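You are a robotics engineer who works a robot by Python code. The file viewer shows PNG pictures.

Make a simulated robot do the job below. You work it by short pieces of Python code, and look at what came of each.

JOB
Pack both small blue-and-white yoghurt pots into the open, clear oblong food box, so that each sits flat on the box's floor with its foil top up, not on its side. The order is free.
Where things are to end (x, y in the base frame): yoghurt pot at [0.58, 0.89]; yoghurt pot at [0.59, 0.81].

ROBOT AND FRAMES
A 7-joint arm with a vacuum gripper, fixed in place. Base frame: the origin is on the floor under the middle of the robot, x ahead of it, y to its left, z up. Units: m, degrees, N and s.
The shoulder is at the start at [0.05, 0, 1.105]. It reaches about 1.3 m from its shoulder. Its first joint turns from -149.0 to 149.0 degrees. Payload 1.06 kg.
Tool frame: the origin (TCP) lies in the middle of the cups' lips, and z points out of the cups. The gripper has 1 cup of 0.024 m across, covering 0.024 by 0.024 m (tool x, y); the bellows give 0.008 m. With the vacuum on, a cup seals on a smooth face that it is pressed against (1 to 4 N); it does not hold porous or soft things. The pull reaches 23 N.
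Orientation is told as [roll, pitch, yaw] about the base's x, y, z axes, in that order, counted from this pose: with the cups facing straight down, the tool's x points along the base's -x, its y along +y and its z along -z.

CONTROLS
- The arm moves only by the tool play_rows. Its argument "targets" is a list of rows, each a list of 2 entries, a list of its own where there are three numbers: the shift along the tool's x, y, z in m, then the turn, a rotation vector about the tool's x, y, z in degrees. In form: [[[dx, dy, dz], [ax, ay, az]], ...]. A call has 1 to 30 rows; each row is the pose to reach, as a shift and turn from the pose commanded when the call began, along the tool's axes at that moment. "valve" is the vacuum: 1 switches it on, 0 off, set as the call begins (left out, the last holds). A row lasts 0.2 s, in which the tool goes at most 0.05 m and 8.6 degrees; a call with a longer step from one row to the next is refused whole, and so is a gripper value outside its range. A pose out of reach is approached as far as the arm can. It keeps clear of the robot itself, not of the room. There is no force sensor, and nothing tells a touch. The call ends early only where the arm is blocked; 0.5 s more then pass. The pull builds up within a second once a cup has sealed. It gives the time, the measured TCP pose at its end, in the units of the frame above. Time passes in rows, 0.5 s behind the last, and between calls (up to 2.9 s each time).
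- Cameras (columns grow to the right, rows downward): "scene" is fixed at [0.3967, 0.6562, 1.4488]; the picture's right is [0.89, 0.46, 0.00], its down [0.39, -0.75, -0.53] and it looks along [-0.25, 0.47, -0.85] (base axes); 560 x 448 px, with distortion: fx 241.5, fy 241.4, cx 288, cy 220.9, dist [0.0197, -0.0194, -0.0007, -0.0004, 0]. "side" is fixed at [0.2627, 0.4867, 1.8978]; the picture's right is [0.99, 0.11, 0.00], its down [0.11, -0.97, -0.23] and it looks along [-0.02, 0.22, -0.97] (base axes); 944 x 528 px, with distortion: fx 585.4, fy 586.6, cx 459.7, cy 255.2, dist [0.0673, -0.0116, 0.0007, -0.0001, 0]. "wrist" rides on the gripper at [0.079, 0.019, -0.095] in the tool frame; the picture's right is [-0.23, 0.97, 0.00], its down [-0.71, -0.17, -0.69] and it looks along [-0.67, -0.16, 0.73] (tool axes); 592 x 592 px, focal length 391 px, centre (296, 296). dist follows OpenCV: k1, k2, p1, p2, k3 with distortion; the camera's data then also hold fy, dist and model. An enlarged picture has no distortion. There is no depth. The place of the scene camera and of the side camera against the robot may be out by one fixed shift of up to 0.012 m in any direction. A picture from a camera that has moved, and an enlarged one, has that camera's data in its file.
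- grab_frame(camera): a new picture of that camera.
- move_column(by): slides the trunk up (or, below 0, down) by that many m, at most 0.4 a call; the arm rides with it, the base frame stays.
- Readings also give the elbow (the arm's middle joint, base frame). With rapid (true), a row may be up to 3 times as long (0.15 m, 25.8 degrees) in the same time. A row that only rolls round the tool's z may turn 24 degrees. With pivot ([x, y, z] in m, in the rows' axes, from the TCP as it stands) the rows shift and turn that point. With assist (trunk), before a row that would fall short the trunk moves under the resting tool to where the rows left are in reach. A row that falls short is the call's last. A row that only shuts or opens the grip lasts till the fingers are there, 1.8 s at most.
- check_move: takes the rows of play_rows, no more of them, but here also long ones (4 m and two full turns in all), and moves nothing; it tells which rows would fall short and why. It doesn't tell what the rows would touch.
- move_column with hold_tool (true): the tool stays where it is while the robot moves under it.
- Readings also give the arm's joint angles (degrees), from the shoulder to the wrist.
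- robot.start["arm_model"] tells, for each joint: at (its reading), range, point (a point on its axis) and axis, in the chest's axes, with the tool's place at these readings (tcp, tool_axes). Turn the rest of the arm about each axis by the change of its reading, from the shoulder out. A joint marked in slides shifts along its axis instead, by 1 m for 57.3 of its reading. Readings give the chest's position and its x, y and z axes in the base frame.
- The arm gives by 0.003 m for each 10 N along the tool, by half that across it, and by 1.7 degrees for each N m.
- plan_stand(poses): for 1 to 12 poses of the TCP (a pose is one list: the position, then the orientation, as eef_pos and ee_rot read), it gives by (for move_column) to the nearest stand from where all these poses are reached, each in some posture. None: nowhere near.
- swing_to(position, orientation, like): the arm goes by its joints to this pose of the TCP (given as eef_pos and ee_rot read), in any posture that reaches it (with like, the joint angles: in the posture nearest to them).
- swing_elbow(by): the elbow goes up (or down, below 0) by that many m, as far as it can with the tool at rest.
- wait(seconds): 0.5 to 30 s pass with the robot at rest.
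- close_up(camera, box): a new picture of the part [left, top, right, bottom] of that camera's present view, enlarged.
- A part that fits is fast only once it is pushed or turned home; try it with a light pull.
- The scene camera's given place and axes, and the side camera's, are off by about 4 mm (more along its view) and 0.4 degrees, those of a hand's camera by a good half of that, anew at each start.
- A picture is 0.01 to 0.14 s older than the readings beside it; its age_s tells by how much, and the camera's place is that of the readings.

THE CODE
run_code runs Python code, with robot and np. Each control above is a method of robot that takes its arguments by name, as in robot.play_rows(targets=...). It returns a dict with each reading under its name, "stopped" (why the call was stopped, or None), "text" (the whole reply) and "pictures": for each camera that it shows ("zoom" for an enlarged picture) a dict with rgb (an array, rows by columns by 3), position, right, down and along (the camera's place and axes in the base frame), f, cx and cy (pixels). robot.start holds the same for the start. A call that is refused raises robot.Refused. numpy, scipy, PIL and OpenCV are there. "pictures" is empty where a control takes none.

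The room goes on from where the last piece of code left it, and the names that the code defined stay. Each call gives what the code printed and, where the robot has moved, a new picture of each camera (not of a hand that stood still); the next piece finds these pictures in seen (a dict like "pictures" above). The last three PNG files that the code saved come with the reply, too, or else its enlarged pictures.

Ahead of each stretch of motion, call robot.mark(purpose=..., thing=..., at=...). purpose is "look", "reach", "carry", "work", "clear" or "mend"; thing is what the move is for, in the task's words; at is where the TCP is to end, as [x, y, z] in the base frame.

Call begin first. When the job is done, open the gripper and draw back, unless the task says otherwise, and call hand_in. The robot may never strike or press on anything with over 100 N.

Request:
begin()

```text
The code runs in /workdir/runs/start0.
t: 0.0
eef_pos: [-0.093, 0.9346, 1.1489]
ee_rot: [-0.1, 0.1, 0.0]
joint angles: [-98.7, 104.1, 14.2, 14.2, 0.0, -104.1, 98.7]
elbow: [-0.0772, 0.8401, 1.3165]
trunk travel left (down, up): [-0.6, 0.11]
chest position: [0.0002, 0.0004, 1.1045]
chest axes: [[1.0, 0.0004, 0.0], [-0.0004, 1.0, -0.0002], [0.0, 0.0002, 1.0]]
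at 0 s; pictures: scene, wrist, side
```

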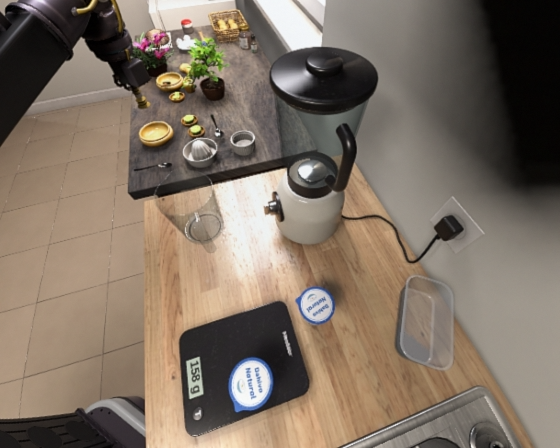

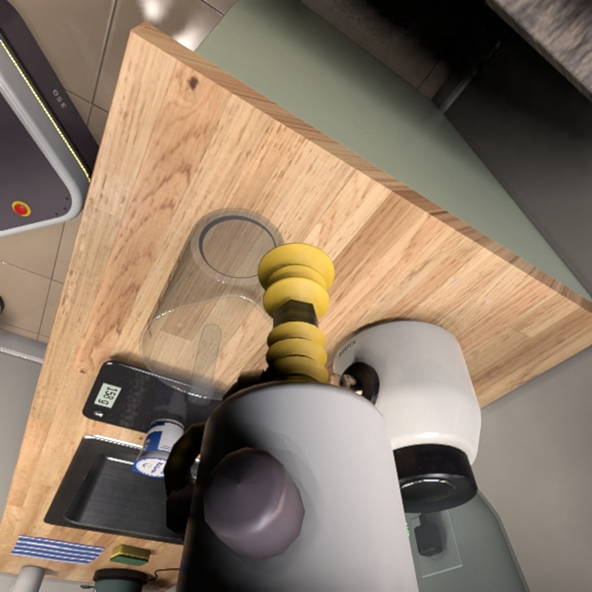

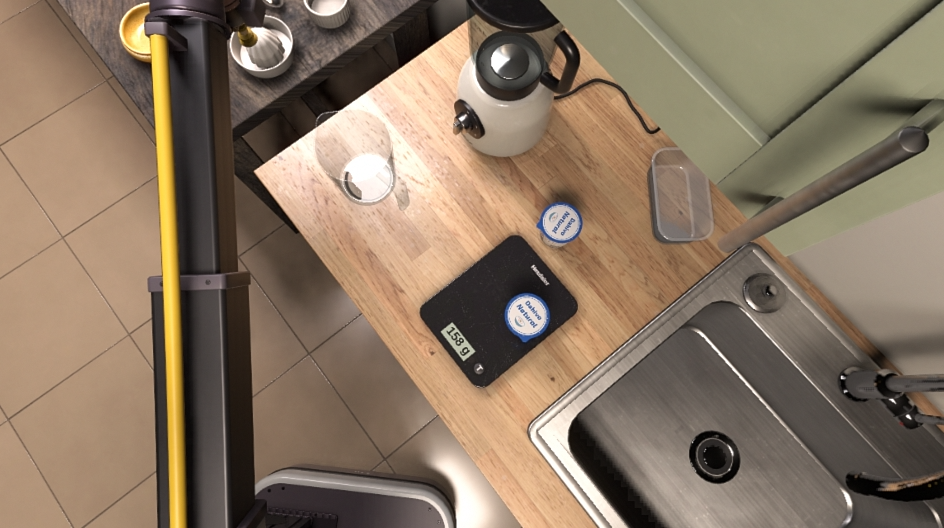

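```python
import json
print({k:v for k,v in robot.start.items() if k not in ('pictures',)})
for c,p in robot.start['pictures'].items():
    print(c,{k:v for k,v in p.items() if k!='rgb'})
from PIL import Image
Z={}
def zoom(name,cam,box):
    r=robot.close_up(camera=cam,box=box)
    p=r['pictures']['zoom']; Z[name]=p
    Image.fromarray(p['rgb']).save(name+'.png')
    print(name,p['rgb'].shape,{k:v for k,v in p.items() if k!='rgb'})
    return p
zoom('side_box','side',[620,130,750,260])
zoom('scene_box','scene',[370,260,490,380])
zoom('side_pots','side',[450,190,620,360])
```

```text
{'stopped': None, 'text': 't: 0.0\neef_pos: [-0.093, 0.9346, 1.1489]\nee_rot: [-0.1, 0.1, 0.0]\njoint angles: [-98.7, 104.1, 14.2, 14.2, 0.0, -104.1, 98.7]\nelbow: [-0.0772, 0.8401, 1.3165]\ntrunk travel left (down, up): [-0.6, 0.11]\nchest position: [0.0002, 0.0004, 1.1045]\nchest axes: [[1.0, 0.0004, 0.0], [-0.0004, 1.0, -0.0002], [0.0, 0.0002, 1.0]]', 't': 0.0, 'eef_pos': [-0.093, 0.9346, 1.1489], 'ee_rot': [-0.1, 0.1, 0.0], 'joint angles': [-98.7, 104.1, 14.2, 14.2, 0.0, -104.1, 98.7], 'elbow': [-0.0772, 0.8401, 1.3165], 'trunk travel left (down, up)': [-0.6, 0.11], 'chest position': [0.0002, 0.0004, 1.1045], 'chest axes': [[1.0, 0.0004, 0.0], [-0.0004, 1.0, -0.0002], [0.0, 0.0002, 1.0]], 'arm_model': {'at': [-98.69, 104.07, 14.17, 14.17, 0.0, -104.07, 98.67], 'range': [[-147.0, 147.0], [38.0, 138.0], [0.0, 18.0], [0.0, 18.0], [-164.0, 164.0], [-115.0, 115.0], [-172.0, 172.0]], 'point': [[0.05, -0.0002, -0.1299], [0.05, -0.0003, 0.0001], [-0.039, 0.5821, 0.1479], [-0.0781, 0.8384, 0.2129], [-0.0781, 0.8384, 0.2129], [-0.0928, 0.9343, 0.2372], [-0.0928, 0.9343, 0.1722]], 'axis': [[0.0, 0.0002, -1.0], [0.9885, 0.1511, 0.0], [-0.1465, 0.9588, 0.2433], [-0.1465, 0.9588, 0.2433], [-0.1465, 0.9588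, 0.2433], [0.9885, 0.1511, 0.0], [0.0, 0.0003, -1.0]], 'slides': [False, False, True, True, False, False, False], 'tcp': [-0.0928, 0.9344, 0.0442], 'tool_axes': [[-1.0, -0.0004, 0.0], [-0.0004, 1.0, 0.0003], [0.0, 0.0003, -1.0]]}}
scene {'position': array([0.3967, 0.6562, 1.4488]), 'right': array([0.8864, 0.463 , 0.    ]), 'down': array([ 0.3917, -0.75  , -0.533 ]), 'along': array([-0.2468,  0.4725, -0.8461]), 'f': 241.5, 'cx': 288.0, 'cy': 220.9, 'fy': 241.4, 'dist': array([ 0.0197, -0.0194, -0.0007, -0.0004,  0.    ]), 'model': 'radial', 'age_s': 0.08}
wrist {'position': array([-0.1728,  0.9535,  1.243 ]), 'right': array([ 2.337e-01,  9.723e-01, -6.000e-04]), 'down': array([ 0.7083, -0.1698,  0.6852]), 'along': array([ 0.6661, -0.1605, -0.7284]), 'f': 391.4, 'cx': 296.0, 'cy': 296.0, 'age_s': 0.052}
side {'position': array([0.2627, 0.4867, 1.8978]), 'right': array([0.994 , 0.1092, 0.    ]), 'down': array([ 0.1063, -0.9683, -0.2262]), 'along': array([-0.0247,  0.2249, -0.9741]), 'f': 585.4, 'cx': 459.7, 'cy': 255.2, 'fy': 586.6, 'dist': array([ 0.0673, -0.0116,  0.0007, -0.0001,  0.    ]), 'model': 'radial', 'age_s': 0.042}
side_box (523, 944, 3) {'position': array([0.2627, 0.4867, 1.8978]), 'right': array([0.994 , 0.1092, 0.    ]), 'down': array([ 0.1063, -0.9683, -0.2262]), 'along': array([-0.0247,  0.2249, -0.9741]), 'f': 2376.7, 'cx': -431.5, 'cy': 503.6, 'age_s': 0.042}
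scene_box (445, 560, 3) {'position': array([0.3967, 0.6562, 1.4488]), 'right': array([0.8864, 0.463 , 0.    ]), 'down': array([ 0.3917, -0.75  , -0.533 ]), 'along': array([-0.2468,  0.4725, -0.8461]), 'f': 888.4, 'cx': -244.1, 'cy': -143.7, 'age_s': 0.08}
side_pots (523, 944, 3) {'position': array([0.2627, 0.4867, 1.8978]), 'right': array([0.994 , 0.1092, 0.    ]), 'down': array([ 0.1063, -0.9683, -0.2262]), 'along': array([-0.0247,  0.2249, -0.9741]), 'f': 1808.5, 'cx': 240.5, 'cy': 200.7, 'age_s': 0.042}
at 0 s; pictures: side_box.png, scene_box.png, side_pots.png
```

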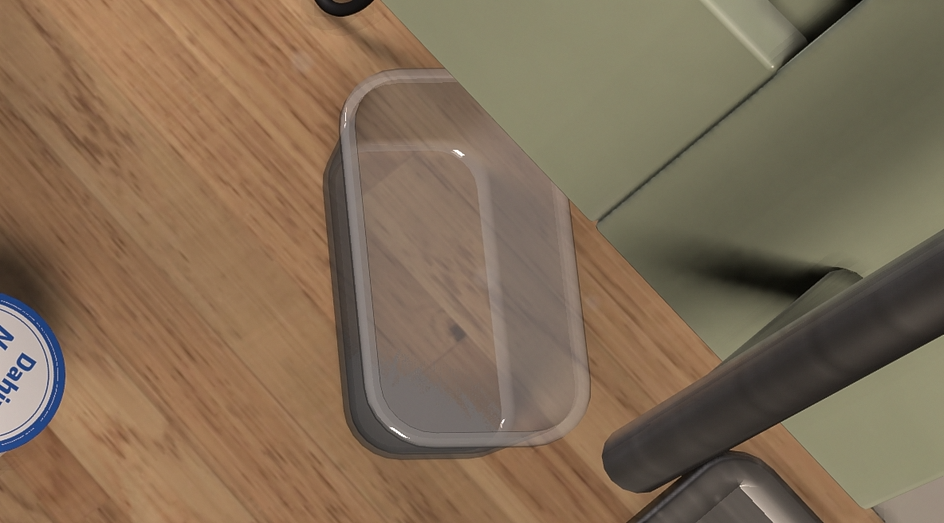

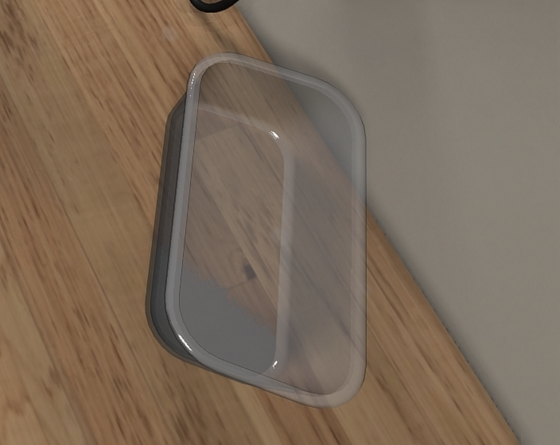

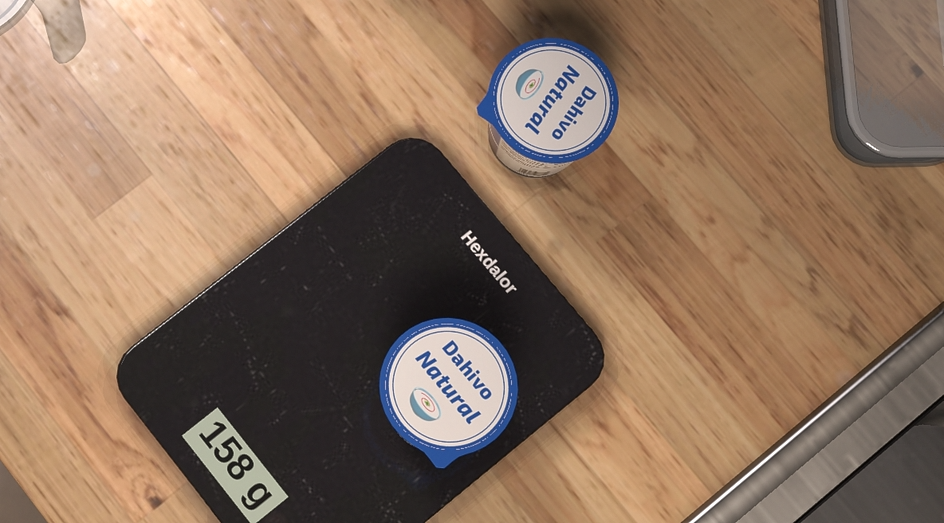

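```python
zoom('scene_A','scene',[280,270,350,340])
zoom('scene_B','scene',[210,345,290,425])
zoom('side_A','side',[515,180,605,270])
```

```text
scene_A (445, 560, 3) {'position': array([0.3967, 0.6562, 1.4488]), 'right': array([0.8864, 0.463 , 0.    ]), 'down': array([ 0.3917, -0.75  , -0.533 ]), 'along': array([-0.2468,  0.4725, -0.8461]), 'f': 1541.3, 'cx': 107.8, 'cy': -313.4, 'age_s': 0.08}
scene_B (445, 560, 3) {'position': array([0.3967, 0.6562, 1.4488]), 'right': array([0.8864, 0.463 , 0.    ]), 'down': array([ 0.3917, -0.75  , -0.533 ]), 'along': array([-0.2468,  0.4725, -0.8461]), 'f': 1342.2, 'cx': 490.1, 'cy': -687.9, 'age_s': 0.08}
side_A (523, 944, 3) {'position': array([0.2627, 0.4867, 1.8978]), 'right': array([0.994 , 0.1092, 0.    ]), 'down': array([ 0.1063, -0.9683, -0.2262]), 'along': array([-0.0247,  0.2249, -0.9741]), 'f': 3414.6, 'cx': -111.1, 'cy': 437.1, 'age_s': 0.042}
at 0 s; pictures: scene_A.png, scene_B.png, side_A.png
```

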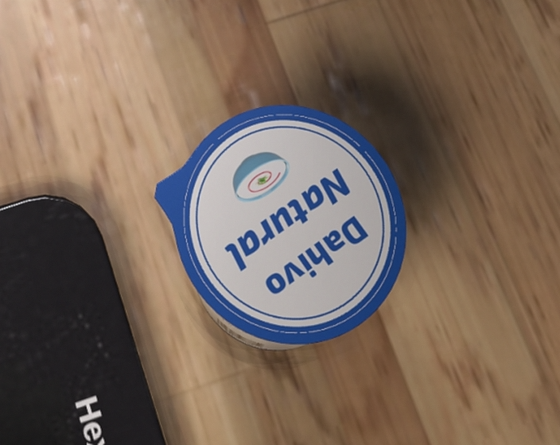

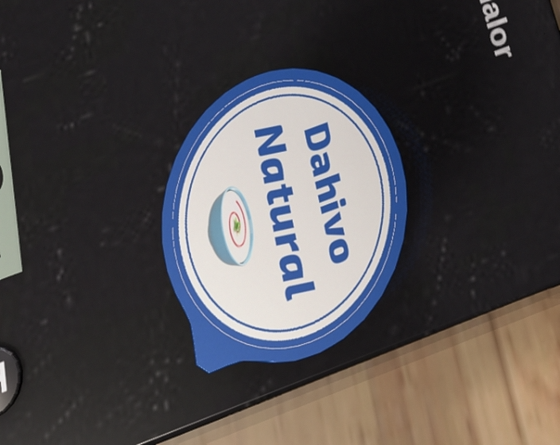

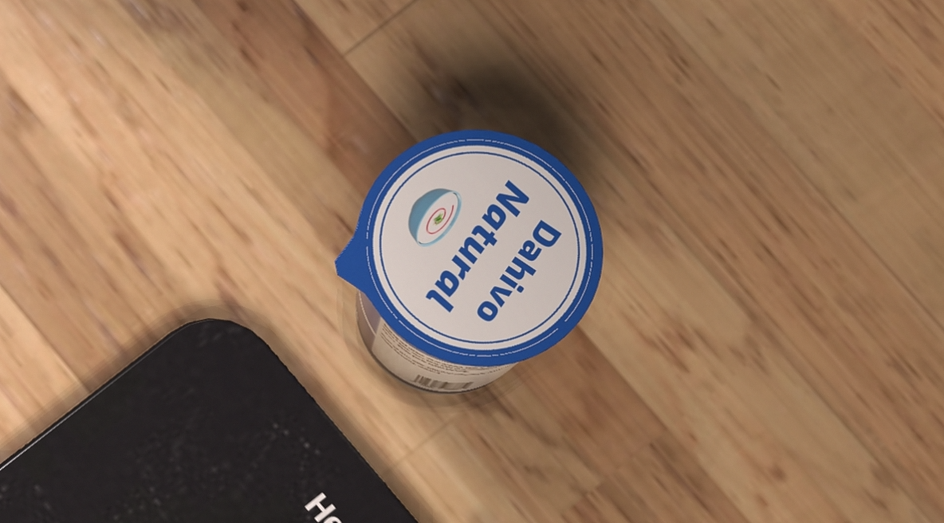

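```python
zoom('side_B','side',[485,272,575,362])
zoom('side_cab','side',[540,0,944,300])
zoom('scene_all','scene',[0,0,560,448])
```

```text
side_B (523, 944, 3) {'position': array([0.2627, 0.4867, 1.8978]), 'right': array([0.994 , 0.1092, 0.    ]), 'down': array([ 0.1063, -0.9683, -0.2262]), 'along': array([-0.0247,  0.2249, -0.9741]), 'f': 3417.7, 'cx': 62.5, 'cy': -97.6, 'age_s': 0.042}
side_cab (523, 944, 3) {'position': array([0.2627, 0.4867, 1.8978]), 'right': array([0.994 , 0.1092, 0.    ]), 'down': array([ 0.1063, -0.9683, -0.2262]), 'along': array([-0.0247,  0.2249, -0.9741]), 'f': 1033.9, 'cx': 83.8, 'cy': 444.2, 'age_s': 0.042}
scene_all (445, 560, 3) {'position': array([0.3967, 0.6562, 1.4488]), 'right': array([0.8864, 0.463 , 0.    ]), 'down': array([ 0.3917, -0.75  , -0.533 ]), 'along': array([-0.2468,  0.4725, -0.8461]), 'f': 217.2, 'cx': 289.8, 'cy': 216.7, 'age_s': 0.08}
at 0 s; pictures: side_B.png, side_cab.png, scene_all.png
```

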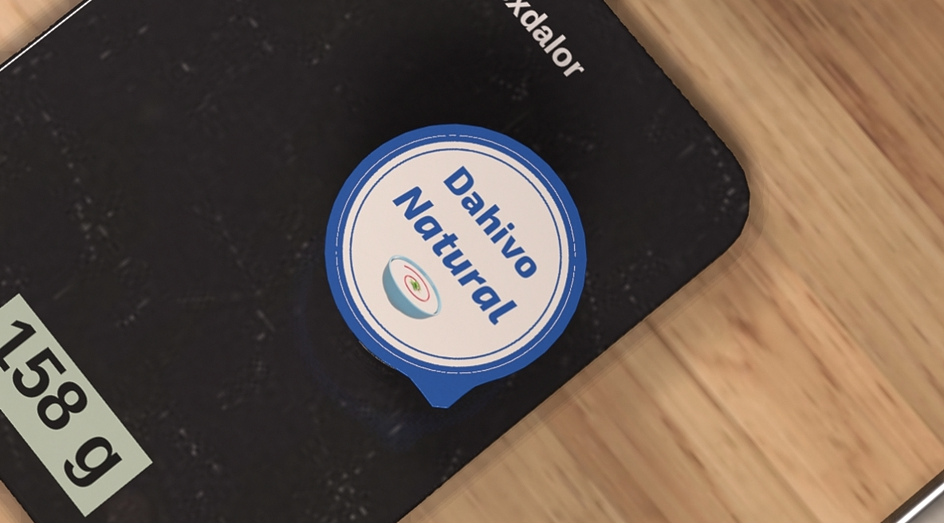

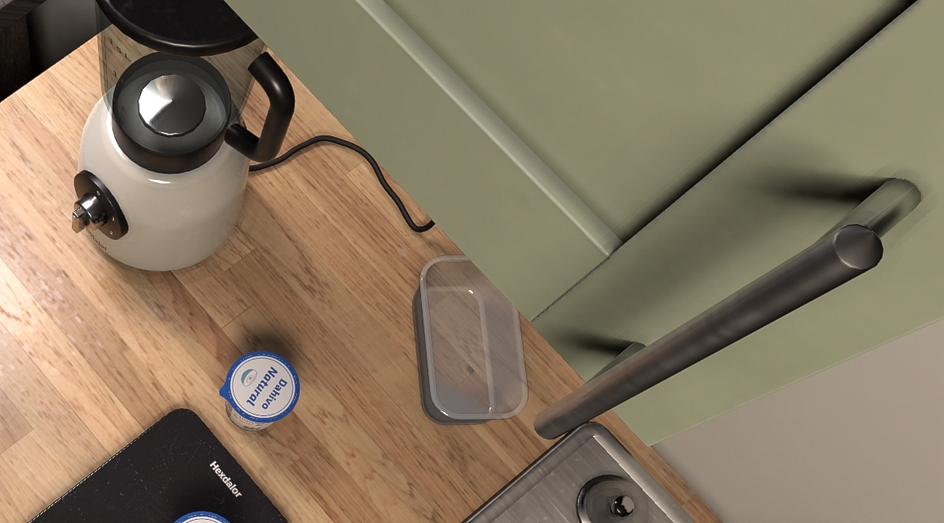

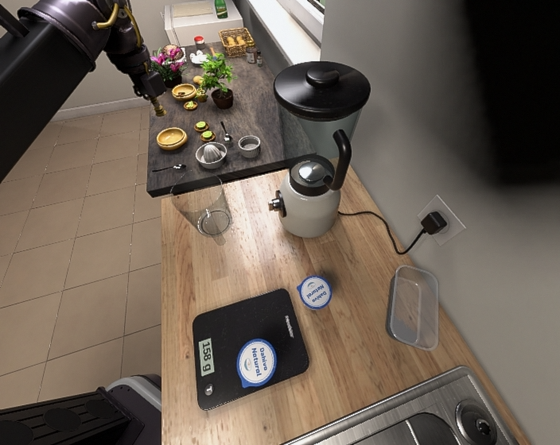

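```python
import cv2
from scipy.optimize import least_squares
from scipy import ndimage as ndi
def ray(p,uv):
    u,v=uv
    if 'dist' in p and p.get('dist') is not None:
        K=np.array([[p['f'],0,p['cx']],[0,p.get('fy',p['f']),p['cy']],[0,0,1]])
        x,y=cv2.undistortPoints(np.array([[[u,v]]],float),K,np.array(p['dist'],float))[0,0]
    else:
        x=(u-p['cx'])/p['f']; y=(v-p['cy'])/p['f']
    d=x*np.array(p['right'])+y*np.array(p['down'])+np.array(p['along'])
    return np.array(p['position'],float), d/np.linalg.norm(d)
def tri(*obs):
    A=np.zeros((3,3));b=np.zeros(3);R=[]
    for p,uv in obs:
        o,d=ray(p,uv);M=np.eye(3)-np.outer(d,d);A+=M;b+=M@o;R.append((o,M))
    X=np.linalg.solve(A,b)
    return X,[round(float(np.linalg.norm(M@(X-o))),4) for o,M in R]
def onz(p,uv,z):
    o,d=ray(p,uv);return o+d*(z-o[2])/d[2]
def proj(p,X):
    X=np.atleast_2d(X)-np.array(p['position'])
    c=np.stack([X@p['right'],X@p['down'],X@p['along']],1)
    if 'dist' in p and p.get('dist') is not None:
        K=np.array([[p['f'],0,p['cx']],[0,p.get('fy',p['f']),p['cy']],[0,0,1]])
        return cv2.projectPoints(c,np.zeros(3),np.zeros(3),K,np.array(p['dist'],float))[0][:,0]
    return np.stack([p['cx']+p['f']*c[:,0]/c[:,2],p['cy']+p['f']*c[:,1]/c[:,2]],1)
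def lid_outline(p,seed):
    im=p['rgb'].astype(int)
    blue=(im[...,2]-im[...,0]>35)&(im[...,2]>70)
    blue=ndi.binary_closing(blue,iterations=2)
    fill=ndi.binary_fill_holes(blue)
    lab,n=ndi.label(fill); m=(lab==lab[seed[1],seed[0]]).astype(np.uint8)
    c=max(cv2.findContours(m,cv2.RETR_EXTERNAL,cv2.CHAIN_APPROX_NONE)[0],key=len)[:,0].astype(float)
    return c
def circ_on(p,c,z):
    P=np.array([onz(p,uv,z)[:2] for uv in c[::3]])
    f=lambda q:np.linalg.norm(P-q[:2],axis=1)-q[2]
    r=least_squares(f,[*P.mean(0),0.035],loss='cauchy',f_scale=0.0003)
    d=f(r.x);k=np.argmax(d)
    return r.x,np.median(abs(d)),P[k],d[k]
O={'scene_A':(290,225),'side_A':(480,250),'scene_B':(285,215),'side_B':(455,255)}
C={k:lid_outline(Z[k],s) for k,s in O.items()}
for n in 'AB':
    for z in np.arange(0.94,1.06,0.01):
        a=circ_on(Z['scene_'+n],C['scene_'+n],z);b=circ_on(Z['side_'+n],C['side_'+n],z)
        print(n,round(z,3),a[0].round(4),b[0].round(4),round(np.linalg.norm(a[0][:2]-b[0][:2]),4), round(a[1],5),round(b[1],5))
print('green A',tri((Z['scene_A'],(263,180)),(Z['side_A'],(438,218))))
print('green B',tri((Z['scene_B'],(237,225)),(Z['side_B'],(415,285))))
print('knot',tri((Z['scene_box'],(249,272)),(Z['side_box'],(457,332))))
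```

```text
A 0.94 [0.3932 0.7884 0.0369] [0.4032 0.7833 0.0358] 0.0112 7e-05 8e-05
A 0.95 [0.3933 0.7858 0.0362] [0.4017 0.7802 0.0354] 0.0102 7e-05 8e-05
A 0.96 [0.3933 0.7832 0.0355] [0.4003 0.7771 0.035 ] 0.0092 7e-05 8e-05
A 0.97 [0.3934 0.7806 0.0347] [0.3988 0.774  0.0347] 0.0085 7e-05 7e-05
A 0.98 [0.3935 0.778  0.034 ] [0.3973 0.7709 0.0343] 0.0081 7e-05 7e-05
A 0.99 [0.3935 0.7754 0.0333] [0.3959 0.7679 0.0339] 0.0079 7e-05 7e-05
A 1.0 [0.3936 0.7728 0.0326] [0.3944 0.7648 0.0335] 0.0081 7e-05 7e-05
A 1.01 [0.3937 0.7702 0.0318] [0.3929 0.7617 0.0332] 0.0086 6e-05 7e-05
A 1.02 [0.3937 0.7676 0.0311] [0.3915 0.7586 0.0328] 0.0094 6e-05 7e-05
A 1.03 [0.3938 0.765  0.0304] [0.39   0.7555 0.0324] 0.0103 6e-05 7e-05
A 1.04 [0.3939 0.7624 0.0297] [0.3885 0.7524 0.032 ] 0.0114 6e-05 7e-05
A 1.05 [0.3939 0.7598 0.0289] [0.3871 0.7493 0.0317] 0.0126 6e-05 7e-05
A 1.06 [0.394  0.7572 0.0282] [0.3856 0.7462 0.0313] 0.0139 6e-05 7e-05
B 0.94 [0.3454 0.6142 0.0385] [0.3591 0.6193 0.0367] 0.0147 8e-05 7e-05
B 0.95 [0.3464 0.615  0.0377] [0.3581 0.6179 0.0363] 0.0121 8e-05 7e-05
B 0.96 [0.3474 0.6159 0.037 ] [0.3571 0.6165 0.0359] 0.0098 8e-05 7e-05
B 0.97 [0.3484 0.6167 0.0362] [0.3561 0.6152 0.0356] 0.0079 8e-05 7e-05
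B 0.98 [0.3494 0.6175 0.0355] [0.3551 0.6138 0.0352] 0.0068 8e-05 7e-05
B 0.99 [0.3504 0.6183 0.0347] [0.3541 0.6124 0.0348] 0.007 8e-05 7e-05
B 1.0 [0.3514 0.6192 0.0339] [0.3531 0.611  0.0344] 0.0083 8e-05 7e-05
B 1.01 [0.3524 0.62   0.0332] [0.3521 0.6096 0.034 ] 0.0104 7e-05 6e-05
B 1.02 [0.3534 0.6208 0.0324] [0.3511 0.6082 0.0337] 0.0128 7e-05 6e-05
B 1.03 [0.3544 0.6216 0.0317] [0.3501 0.6068 0.0333] 0.0154 7e-05 6e-05
B 1.04 [0.3554 0.6225 0.0309] [0.3491 0.6055 0.0329] 0.0182 7e-05 6e-05
B 1.05 [0.3565 0.6233 0.0302] [0.348  0.6041 0.0325] 0.021 7e-05 6e-05
B 1.06 [0.3575 0.6241 0.0294] [0.347  0.6027 0.0321] 0.0238 7e-05 6e-05
green A (array([0.38314667, 0.77805931, 0.99150486]), [0.0036, 0.0036])
green B (array([0.3423454 , 0.60585427, 0.98336971]), [0.0033, 0.0033])
knot (array([0.68289229, 0.90572119, 0.71431038]), [0.0041, 0.0041])
at 0 s; pictures: none, as the robot has not moved
```

```python
zoom('wr_pot','wrist',[70,350,220,500])
zoom('scene_tool','scene',[90,30,190,130])
zoom('side_tool','side',[190,0,300,90])
```

```text
wr_pot (592, 592, 3) {'position': array([-0.1728,  0.9535,  1.243 ]), 'right': array([ 2.337e-01,  9.723e-01, -6.000e-04]), 'down': array([ 0.7083, -0.1698,  0.6852]), 'along': array([ 0.6661, -0.1605, -0.7284]), 'f': 1544.6, 'cx': 891.9, 'cy': -213.1, 'age_s': 0.052}
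scene_tool (445, 560, 3) {'position': array([0.3967, 0.6562, 1.4488]), 'right': array([0.8864, 0.463 , 0.    ]), 'down': array([ 0.3917, -0.75  , -0.533 ]), 'along': array([-0.2468,  0.4725, -0.8461]), 'f': 1059.0, 'cx': 929.8, 'cy': 841.4, 'age_s': 0.08}
side_tool (523, 944, 3) {'position': array([0.2627, 0.4867, 1.8978]), 'right': array([0.994 , 0.1092, 0.    ]), 'down': array([ 0.1063, -0.9683, -0.2262]), 'along': array([-0.0247,  0.2249, -0.9741]), 'f': 3449.3, 'cx': 1715.8, 'cy': 1477.8, 'age_s': 0.042}
at 0 s; pictures: wr_pot.png, scene_tool.png, side_tool.png
```

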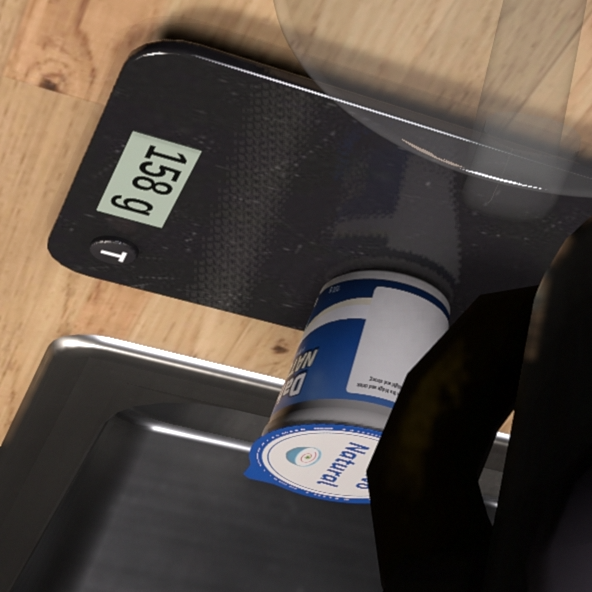

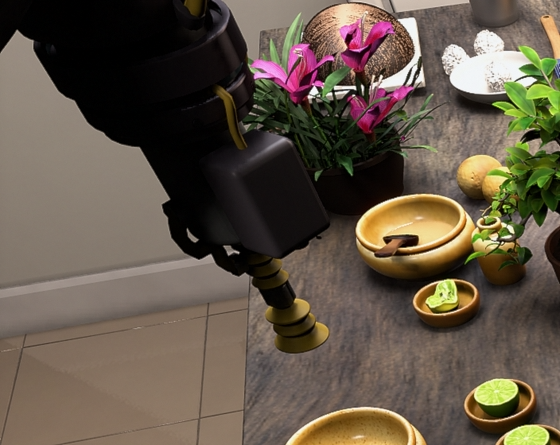

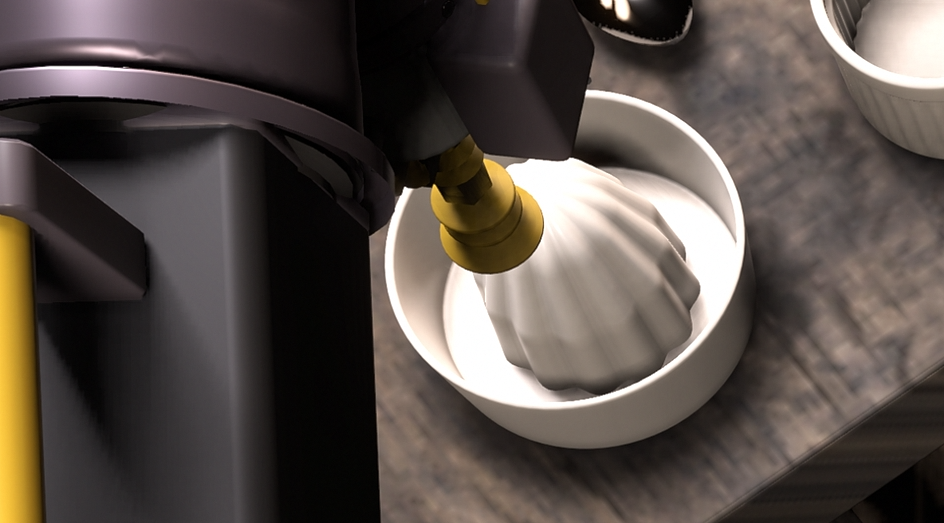

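```python
tcp0=np.array(robot.start['eef_pos'])
print(proj(Z['scene_tool'],tcp0),proj(Z['side_tool'],tcp0))
print('green B',tri((Z['scene_B'],(237,225)),(Z['side_B'],(415,285)),(Z['wr_pot'],(308,458))))
def qz(cam,box):
    return robot.close_up(camera=cam,box=box)['pictures']['zoom']
T={'scene':[],'side':[],'wrist':[]}
for x in range(130,480,110):
    for y in range(150,400,90):
        T['scene'].append(qz('scene',[x,y,min(x+130,560),min(y+104,448)]))
for x in range(240,760,170):
    for y in range(20,460,100):
        T['side'].append(qz('side',[x,y,x+205,y+115]))
for x in range(0,450,140):
    for y in range(20,460,135):
        T['wrist'].append(qz('wrist',[x,y,x+165,y+165]))
X0,X1,Y0,Y1,RES=-0.2,0.8,0.35,1.25,0.0005
def mosaic(tiles,z,X0=X0,X1=X1,Y0=Y0,Y1=Y1,RES=RES):
    xs=np.arange(X0,X1,RES);ys=np.arange(Y1,Y0,-RES)
    G=np.stack([*np.meshgrid(xs,ys),np.full((len(ys),len(xs)),z)],-1).reshape(-1,3)
    out=np.zeros((len(ys),len(xs),3),np.uint8);best=np.zeros((len(ys),len(xs)))
    for p in tiles:
        uv=proj(p,G).reshape(len(ys),len(xs),2).astype(np.float32)
        h,w=p['rgb'].shape[:2]
        m=np.minimum(np.minimum(uv[...,0],w-1-uv[...,0]),np.minimum(uv[...,1],h-1-uv[...,1]))
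        im=cv2.remap(p['rgb'],uv[...,0],uv[...,1],cv2.INTER_LINEAR)
        k=m>best;out[k]=im[k];best[k]=m[k]
    return out
M={c:mosaic(T[c],0.90) for c in T}
for c in M: Image.fromarray(M[c]).resize((1000,900),Image.LANCZOS).save('mos_'+c+'.png')
```

```text
[[291.29826346 337.64521671]] [[463.33353554 235.79142393]]
green B (array([0.3421722 , 0.60512677, 0.99252063]), [0.0041, 0.0032, 0.0014])
Traceback (most recent call last):
  File "code6", line 12, in <module>
    T['side'].append(qz('side',[x,y,x+205,y+115]))
                     ~~^^^^^^^^^^^^^^^^^^^^^^^^^^
  File "code6", line 5, in qz
    return robot.close_up(camera=cam,box=box)['pictures']['zoom']
           ~~~~~~~~~~~~~~^^^^^^^^^^^^^^^^^^^^
Refused: 535 is not a number from 0 to 528
at 0 s; pictures: 027_zoom.png, 028_zoom.png, 029_zoom.png
```

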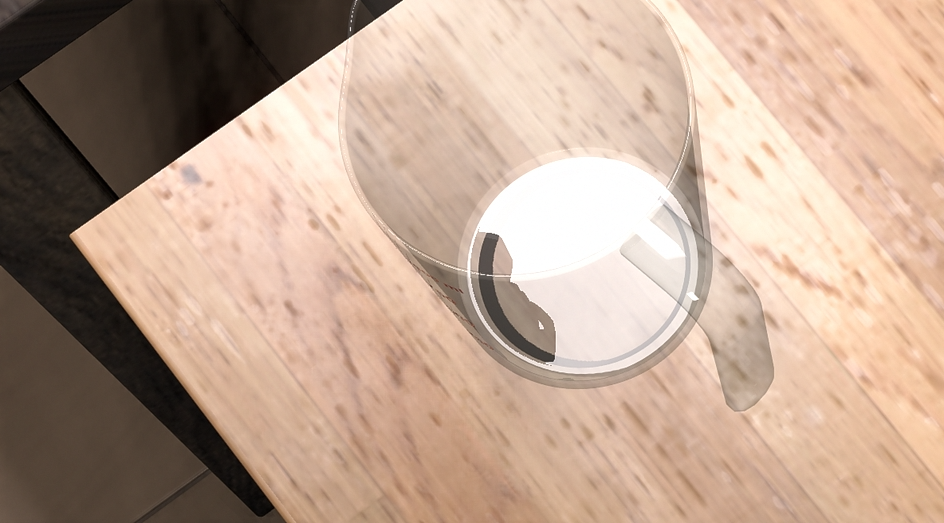

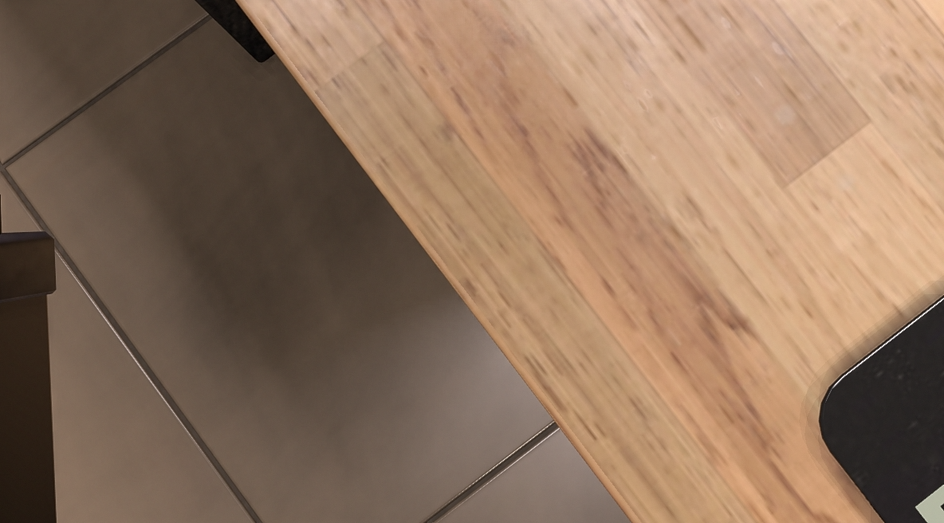

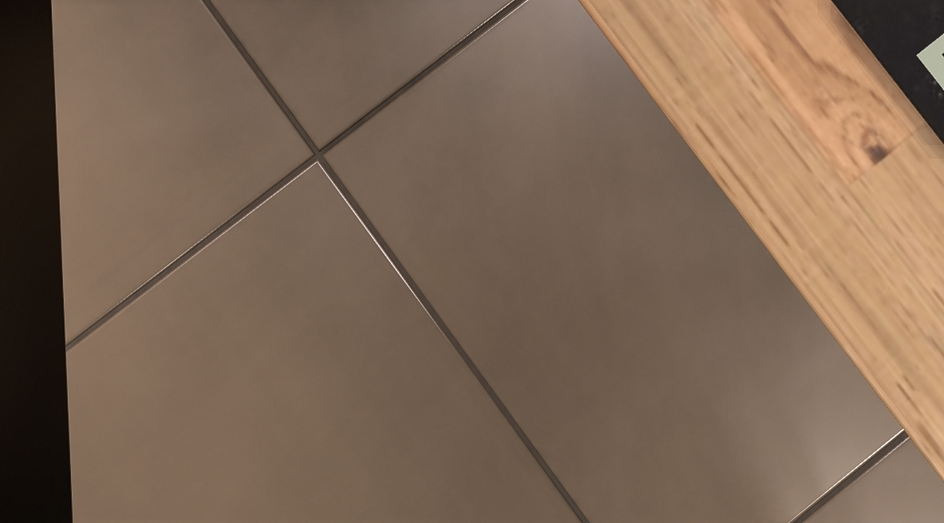

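```python
T['side']=[];T['wrist']=[]
for x in range(240,760,170):
    for y in (20,120,220,320,410):
        T['side'].append(qz('side',[x,y,min(x+205,944),y+115]))
for x in range(0,450,140):
    for y in range(20,460,135):
        T['wrist'].append(qz('wrist',[x,y,x+165,y+165]))
X0,X1,Y0,Y1,RES=-0.2,0.8,0.35,1.25,0.0005
def mosaic(tiles,z,X0=X0,X1=X1,Y0=Y0,Y1=Y1,RES=RES):
    xs=X0+RES*np.arange(round((X1-X0)/RES));ys=Y1-RES*np.arange(round((Y1-Y0)/RES))
    G=np.stack([*np.meshgrid(xs,ys),np.full((len(ys),len(xs)),z)],-1).reshape(-1,3)
    out=np.zeros((len(ys),len(xs),3),np.uint8);best=np.zeros((len(ys),len(xs)))
    for p in tiles:
        uv=proj(p,G).reshape(len(ys),len(xs),2).astype(np.float32)
        h,w=p['rgb'].shape[:2]
        m=np.minimum(np.minimum(uv[...,0],w-1-uv[...,0]),np.minimum(uv[...,1],h-1-uv[...,1]))
        im=cv2.remap(p['rgb'],uv[...,0],uv[...,1],cv2.INTER_LINEAR)
        k=m>best;out[k]=im[k];best[k]=m[k]
    return out
M={c:mosaic(T[c],0.90) for c in T}
for c in M: Image.fromarray(M[c]).resize((1000,900),Image.LANCZOS).save('mos_'+c+'.png')
```

```text
at 0 s; pictures: mos_scene.png, mos_side.png, mos_wrist.png
```

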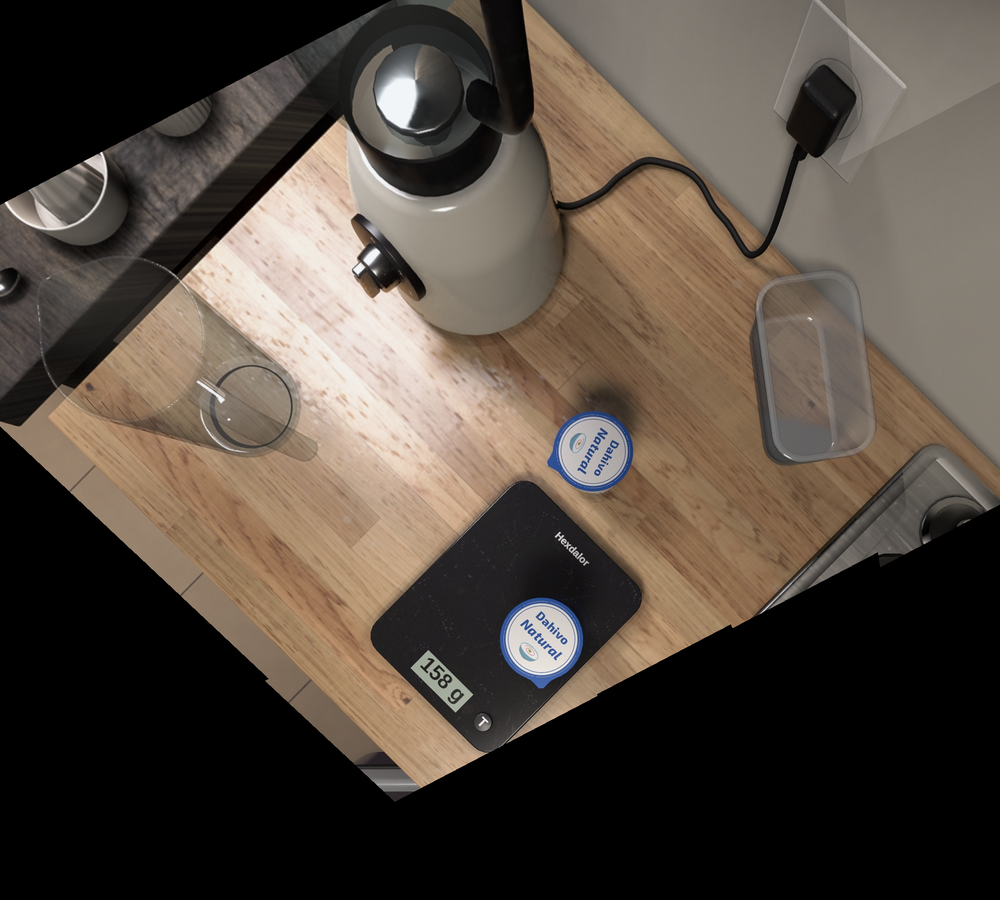

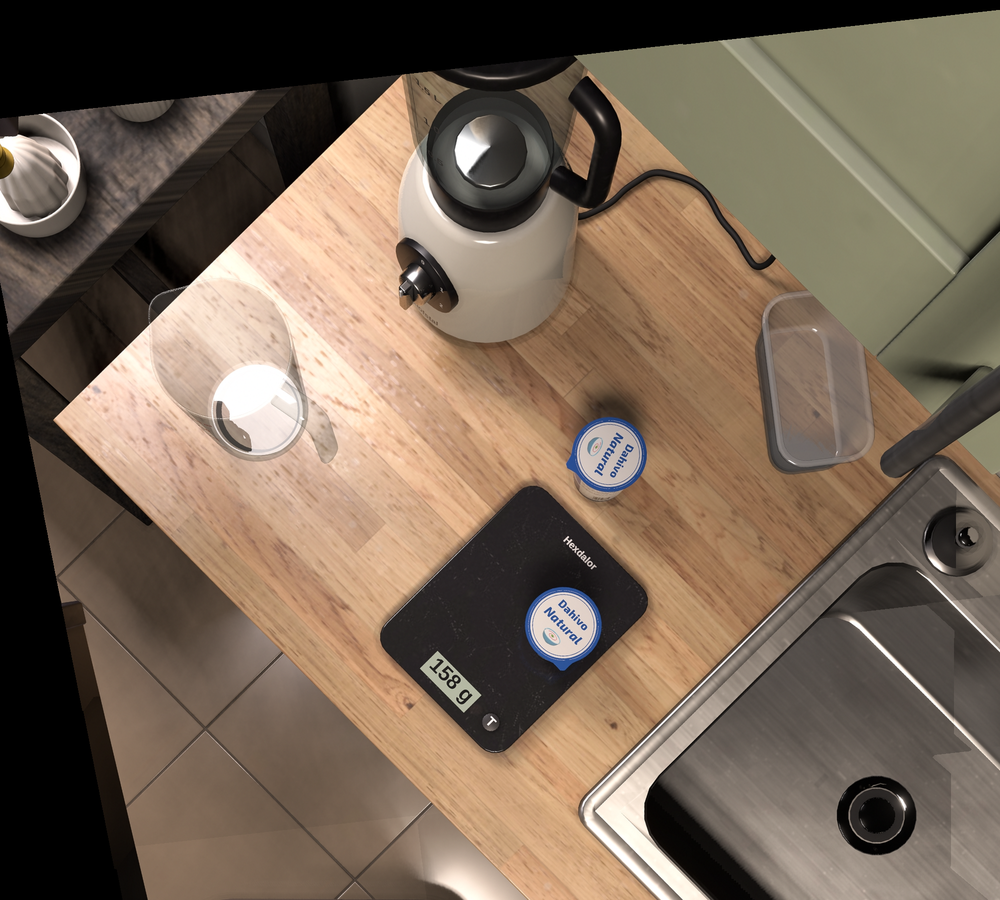

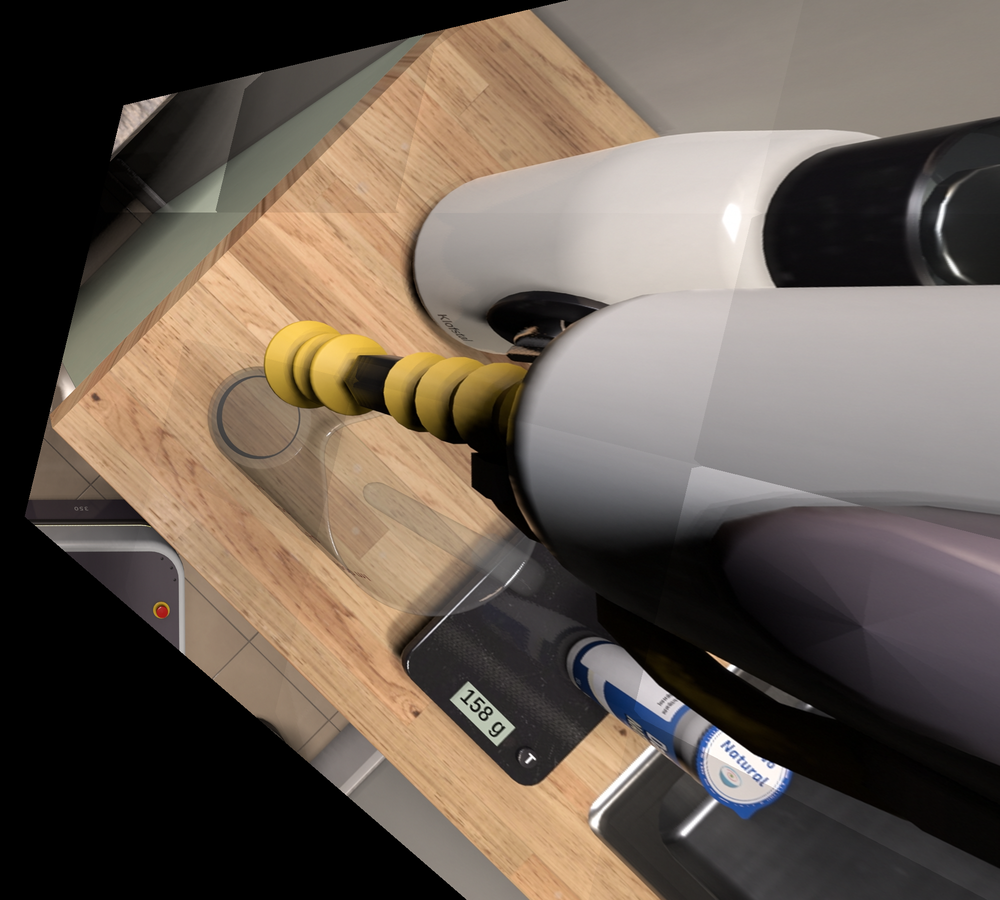

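```python
from scipy.spatial.transform import Rotation as Rot
def hp(im):
    g=np.log(cv2.cvtColor(im,cv2.COLOR_RGB2GRAY).astype(np.float32)+5)
    return cv2.GaussianBlur(g,(0,0),1.5)-cv2.GaussianBlur(g,(0,0),8)
def wood(im):
    f=im.astype(int);return (f[...,0]-f[...,2]>28)&(f[...,0]>90)&(f[...,2]>35)
H={c:hp(M[c]) for c in M};W={c:wood(M[c]) for c in M}
def match(a,b,u,v,h=36,s=45):
    if W[a][v-h:v+h,u-h:u+h].mean()<0.97: return None
    t=H[a][v-h:v+h,u-h:u+h];S=H[b][v-h-s:v+h+s,u-h-s:u+h+s]
    r=cv2.matchTemplate(S,t,cv2.TM_CCOEFF_NORMED);_,mx,_,(i,j)=cv2.minMaxLoc(r)
    if mx<0.7 or not(0<i<2*s and 0<j<2*s): return None
    di=0.5*(r[j,i-1]-r[j,i+1])/(r[j,i-1]-2*mx+r[j,i+1]);dj=0.5*(r[j-1,i]-r[j+1,i])/(r[j-1,i]-2*mx+r[j+1,i])
    return u+i+di-s,v+j+dj-s,mx
def w3(u,v,z=0.9): return np.array([X0+u*RES,Y1-v*RES,z])
mt=[]
for v in range(100,1700,45):
    for u in range(100,1900,45):
        for a,b in (('side','scene'),('side','wrist')):
            m=match(a,b,u,v)
            if m: mt.append((a,b,w3(u,v),w3(m[0],m[1]),m[2]))
print(len(mt),sum(m[1]=='wrist' for m in mt))
P0={c:robot.start['pictures'][c] for c in M}
def camdir(p,X):
    d=np.array(X)-p['position'];d/=np.linalg.norm(d);return d
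names=['scene','side','wrist']
def corr(q,c):
    k=names.index(c);return q[6*k:6*k+3],Rot.from_rotvec(q[6*k+3:6*k+6]).as_matrix()
def cray(q,c,d):
    t,R=corr(q,c);return P0[c]['position']+t,d@R.T
MA={}
for b in('scene','wrist'):
    mm=[m for m in mt if m[1]==b]
    MA[b]=(np.array([camdir(P0['side'],m[2]) for m in mm]),np.array([camdir(P0[b],m[3]) for m in mm]))
free=[ [('scene','scene_A',(263,180)),('side','side_A',(438,218))],
       [('scene','scene_B',(237,225)),('side','side_B',(415,285)),('wrist','wr_pot',(308,458))]]
known=[('scene','scene_tool',(302,337),tcp0),('side','side_tool',(492,228),tcp0)]
def res(q,verbose=False):
    z=q[18];r=[]
    for b in MA:
        o1,d1=cray(q,'side',MA[b][0]);o2,d2=cray(q,b,MA[b][1])
        p1=o1+d1*((z-o1[2])/d1[:,2])[:,None];p2=o2+d2*((z-o2[2])/d2[:,2])[:,None]
        e=(p1-p2)[:,:2];r+=list((e/0.0004).ravel())
        if verbose: print(b,np.median(np.linalg.norm(e,axis=1)))
    for f in free:
        A=np.zeros((3,3));bb=np.zeros(3);L=[]
        for c,k,uv in f:
            o,d=cray(q,c,ray(Z[k],uv)[1]);Mx=np.eye(3)-np.outer(d,d);A+=Mx;bb+=Mx@o;L.append((o,Mx))
        X=np.linalg.solve(A,bb)
        for o,Mx in L:r+=list(Mx@(X-o)/0.0005)
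        if verbose: print(X,[np.linalg.norm(Mx@(X-o)).round(4) for o,Mx in L])
    for c,k,uv,X in known:
        o,d=cray(q,c,ray(Z[k],uv)[1]);e=(np.eye(3)-np.outer(d,d))@(X-o);r+=list(e/0.001)
        if verbose: print(c,e.round(4))
    n=len(r)
    sh=q[19:22]
    pr=list((q[0:3]-sh)/0.004)+list(q[3:6]/np.radians(.3))+list((q[6:9]-sh)/0.004)+list(q[9:12]/np.radians(.3))+list(q[12:15]/0.002)+list(q[15:18]/np.radians(.2))+list(sh/0.006)
    r=np.array(r);r=np.sign(r)*np.sqrt(2*4*np.log1p(r**2/8))
    return np.r_[r,pr]
q0=np.zeros(22);q0[18]=0.9
sol=least_squares(res,q0,x_scale=0.001);q=sol.x
print(q.round(4));res(q,True)
cov=np.linalg.inv(sol.jac.T@sol.jac);print(np.sqrt(np.diag(cov)).round(4))
```

```text
382 119
[-1.920e-02  8.800e-03 -1.110e-02 -6.500e-03  6.100e-03 -2.000e-04
 -1.490e-02  1.570e-02 -3.370e-02  4.000e-03  3.500e-03  9.000e-03
  3.100e-03 -1.000e-03  6.000e-04  2.400e-03  3.400e-03 -2.600e-03
  9.191e-01 -1.390e-02  1.000e-02 -1.830e-02]
scene 0.0002486192117361892
wrist 0.00023627494403081911
[0.36030915 0.7870771  0.98194017] [np.float64(0.0001), np.float64(0.0001)]
[0.32138352 0.61690656 1.00157186] [np.float64(0.0002), np.float64(0.0002), np.float64(0.0001)]
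scene [ 0.0001 -0.0001 -0.0003]
side [ 0.0003  0.0002 -0.    ]
[0.0033 0.0023 0.0021 0.0008 0.0008 0.0025 0.0028 0.0031 0.0047 0.001
 0.0011 0.0024 0.0013 0.001  0.0012 0.0003 0.0006 0.0024 0.0022 0.0035
 0.0034 0.0037]
at 0 s; pictures: none, as the robot has not moved
```

```python
def res(q,verbose=False):
    z=q[18];r=[]
    for b in MA:
        o1,d1=cray(q,'side',MA[b][0]);o2,d2=cray(q,b,MA[b][1])
        p1=o1+d1*((z-o1[2])/d1[:,2])[:,None];p2=o2+d2*((z-o2[2])/d2[:,2])[:,None]
        e=(p1-p2)[:,:2]/(o1[2]-z);r+=list((e/0.0006).ravel())
        if verbose: print(b,np.median(np.linalg.norm(e,axis=1)))
    for f in free:
        A=np.zeros((3,3));bb=np.zeros(3);L=[]
        for c,k,uv in f:
            o,d=cray(q,c,ray(Z[k],uv)[1]);Mx=np.eye(3)-np.outer(d,d);A+=Mx;bb+=Mx@o;L.append((o,Mx))
        X=np.linalg.solve(A,bb)
        for o,Mx in L:r+=list(Mx@(X-o)/0.0005)
        if verbose: print(X,[np.linalg.norm(Mx@(X-o)).round(4) for o,Mx in L])
    for c,k,uv,X in known:
        o,d=cray(q,c,ray(Z[k],uv)[1]);e=(np.eye(3)-np.outer(d,d))@(X-o);r+=list(e/0.001)
        if verbose: print(c,e.round(4))
    sh=q[19:22]
    pr=[]
    for k,c in enumerate(names[:2]):
        B=np.array([P0[c]['right'],P0[c]['down'],P0[c]['along']])
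        pr+=list(B@(q[6*k:6*k+3]-sh)/np.array([.003,.003,.006]))+list(q[6*k+3:6*k+6]/np.radians(.3))
    pr+=list(q[12:15]/0.002)+list(q[15:18]/np.radians(.2))+list(sh/0.005)
    r=np.array(r);r=np.sign(r)*np.sqrt(2*np.log1p(r**2/2))
    return np.r_[r,pr]
sol=least_squares(res,q0,x_scale=0.001);q=sol.x
print(q.round(4));res(q,True)
cov=np.linalg.inv(sol.jac.T@sol.jac);print(np.sqrt(np.diag(cov)).round(4))
def fix(p,c):
    t,R=corr(q,c);p=dict(p);p['position']=p['position']+t
    for k in('right','down','along'):p[k]=R@p[k]
    return p
F={k:fix(v,'scene' if k.startswith('scene') else 'side' if k.startswith('side') else 'wrist') for k,v in Z.items()}
for n in 'AB':
    for z in np.arange(0.96,1.01,0.005):
        a=circ_on(F['scene_'+n],C['scene_'+n],z);b=circ_on(F['side_'+n],C['side_'+n],z)
        print(n,round(z,3),a[0].round(4),b[0].round(4),round(np.linalg.norm(a[0][:2]-b[0][:2]),4), b[2].round(4),b[3].round(4))
```

```text
[-1.100e-03 -1.300e-03 -8.000e-04 -6.900e-03  5.600e-03 -4.000e-04
 -2.200e-03 -5.000e-04 -6.100e-03  3.300e-03  3.000e-03  8.800e-03
 -7.000e-04  4.000e-04  2.600e-03  2.400e-03  3.000e-03 -2.900e-03
  9.081e-01 -1.500e-03 -8.000e-04 -2.000e-03]
scene 0.0002539772050132593
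wrist 0.00026462047677088495
[0.37800912 0.78174562 0.97376842] [np.float64(0.0001), np.float64(0.0001)]
[0.33744229 0.60469886 0.99404241] [np.float64(0.0002), np.float64(0.0001), np.float64(0.0001)]
scene [-0.0005 -0.0002  0.0006]
side [0.0002 0.0003 0.0001]
[0.0034 0.0023 0.0022 0.0011 0.0011 0.0024 0.003  0.0032 0.0049 0.0013
 0.0015 0.0024 0.0013 0.0011 0.0013 0.0005 0.0009 0.0024 0.0023 0.0033
 0.003  0.0035]
A 0.96 [0.3896 0.7782 0.0353] [0.3919 0.7792 0.0348] 0.0025 [0.3518 0.7699] 0.0063
A 0.965 [0.3896 0.7769 0.035 ] [0.3912 0.7776 0.0347] 0.0017 [0.3513 0.7684] 0.0063
A 0.97 [0.3897 0.7757 0.0346] [0.3905 0.7761 0.0345] 0.0009 [0.3508 0.7669] 0.0062
A 0.975 [0.3898 0.7744 0.0342] [0.3898 0.7745 0.0343] 0.0001 [0.3503 0.7653] 0.0062
A 0.98 [0.3898 0.7731 0.0339] [0.389  0.7729 0.0341] 0.0008 [0.3498 0.7638] 0.0062
A 0.985 [0.3899 0.7719 0.0335] [0.3883 0.7713 0.0339] 0.0016 [0.3493 0.7623] 0.0061
A 0.99 [0.3899 0.7706 0.0332] [0.3876 0.7698 0.0337] 0.0025 [0.3488 0.7608] 0.0061
A 0.995 [0.39   0.7693 0.0328] [0.3869 0.7682 0.0335] 0.0033 [0.3484 0.7592] 0.0061
A 1.0 [0.3901 0.7681 0.0324] [0.3862 0.7666 0.0333] 0.0041 [0.3479 0.7577] 0.006
A 1.005 [0.3901 0.7668 0.0321] [0.3855 0.7651 0.0332] 0.0049 [0.3474 0.7562] 0.006
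A 1.01 [0.3902 0.7656 0.0317] [0.3848 0.7635 0.033 ] 0.0058 [0.3469 0.7547] 0.006
B 0.96 [0.3436 0.6112 0.037 ] [0.3503 0.6191 0.0357] 0.0104 [0.3488 0.5769] 0.0066
B 0.965 [0.3441 0.6117 0.0366] [0.3498 0.6184 0.0355] 0.0089 [0.3483 0.5764] 0.0065
B 0.97 [0.3446 0.6121 0.0362] [0.3494 0.6177 0.0353] 0.0073 [0.3478 0.5759] 0.0065
B 0.975 [0.3452 0.6126 0.0358] [0.3489 0.617  0.0352] 0.0058 [0.3473 0.5754] 0.0065
B 0.98 [0.3457 0.613  0.0355] [0.3484 0.6163 0.035 ] 0.0042 [0.3469 0.5749] 0.0064
B 0.985 [0.3462 0.6135 0.0351] [0.3479 0.6156 0.0348] 0.0027 [0.3464 0.5744] 0.0064
B 0.99 [0.3468 0.6139 0.0347] [0.3474 0.6148 0.0346] 0.0011 [0.3459 0.5739] 0.0064
B 0.995 [0.3473 0.6144 0.0343] [0.347  0.6141 0.0344] 0.0004 [0.3454 0.5735] 0.0063
B 1.0 [0.3478 0.6148 0.0339] [0.3465 0.6134 0.0342] 0.002 [0.345 0.573] 0.0063
B 1.005 [0.3484 0.6153 0.0336] [0.346  0.6127 0.034 ] 0.0035 [0.3445 0.5725] 0.0062
B 1.01 [0.3489 0.6157 0.0332] [0.3455 0.612  0.0338] 0.005 [0.344 0.572] 0.0062
at 0 s; pictures: none, as the robot has not moved
```

```python
zoom('side_box2','side',[630,140,730,250]);F['side_box2']=fix(Z['side_box2'],'side')
zoom('scene_box2','scene',[380,270,470,375]);F['scene_box2']=fix(Z['scene_box2'],'scene')
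def rect(p,z,name=None,x0=0.51,x1=0.67,y0=0.74,y1=0.96,res=0.00025,grid=True):
    im=mosaic([p],z,x0,x1,y0,y1,res).copy()
    im=np.clip((im.astype(float)-40)*1.7,0,255).astype(np.uint8)
    if grid:
        for x in np.arange(np.ceil(x0*100)/100,x1,0.01):
            u=int(round((x-x0)/res));cv2.line(im,(u,0),(u,8),(0,255,0),1)
            if round(x*100)%2==0:cv2.putText(im,'%.2f'%x,(u-15,22),0,0.4,(0,255,0))
        for y in np.arange(np.ceil(y0*100)/100,y1,0.01):
            v=int(round((y1-y)/res));cv2.line(im,(0,v),(8,v),(0,255,0),1)
            if round(y*100)%2==0:cv2.putText(im,'%.2f'%y,(10,v+4),0,0.4,(0,255,0))
    return im
for i,z in enumerate((0.91,0.96)):
    Image.fromarray(np.hstack([rect(F['side_box2'],z),rect(F['scene_box2'],z)])).save(f'r{i}.png')
```

```text
side_box2 (523, 944, 3) {'position': array([0.2627, 0.4867, 1.8978]), 'right': array([0.994 , 0.1092, 0.    ]), 'down': array([ 0.1063, -0.9683, -0.2262]), 'along': array([-0.0247,  0.2249, -0.9741]), 'f': 2811.1, 'cx': -574.2, 'cy': 547.8, 'age_s': 0.042}
scene_box2 (445, 560, 3) {'position': array([0.3967, 0.6562, 1.4488]), 'right': array([0.8864, 0.463 , 0.    ]), 'down': array([ 0.3917, -0.75  , -0.533 ]), 'along': array([-0.2468,  0.4725, -0.8461]), 'f': 1019.5, 'cx': -298.4, 'cy': -207.0, 'age_s': 0.08}
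at 0 s; pictures: scene_box2.png, r0.png, r1.png
```

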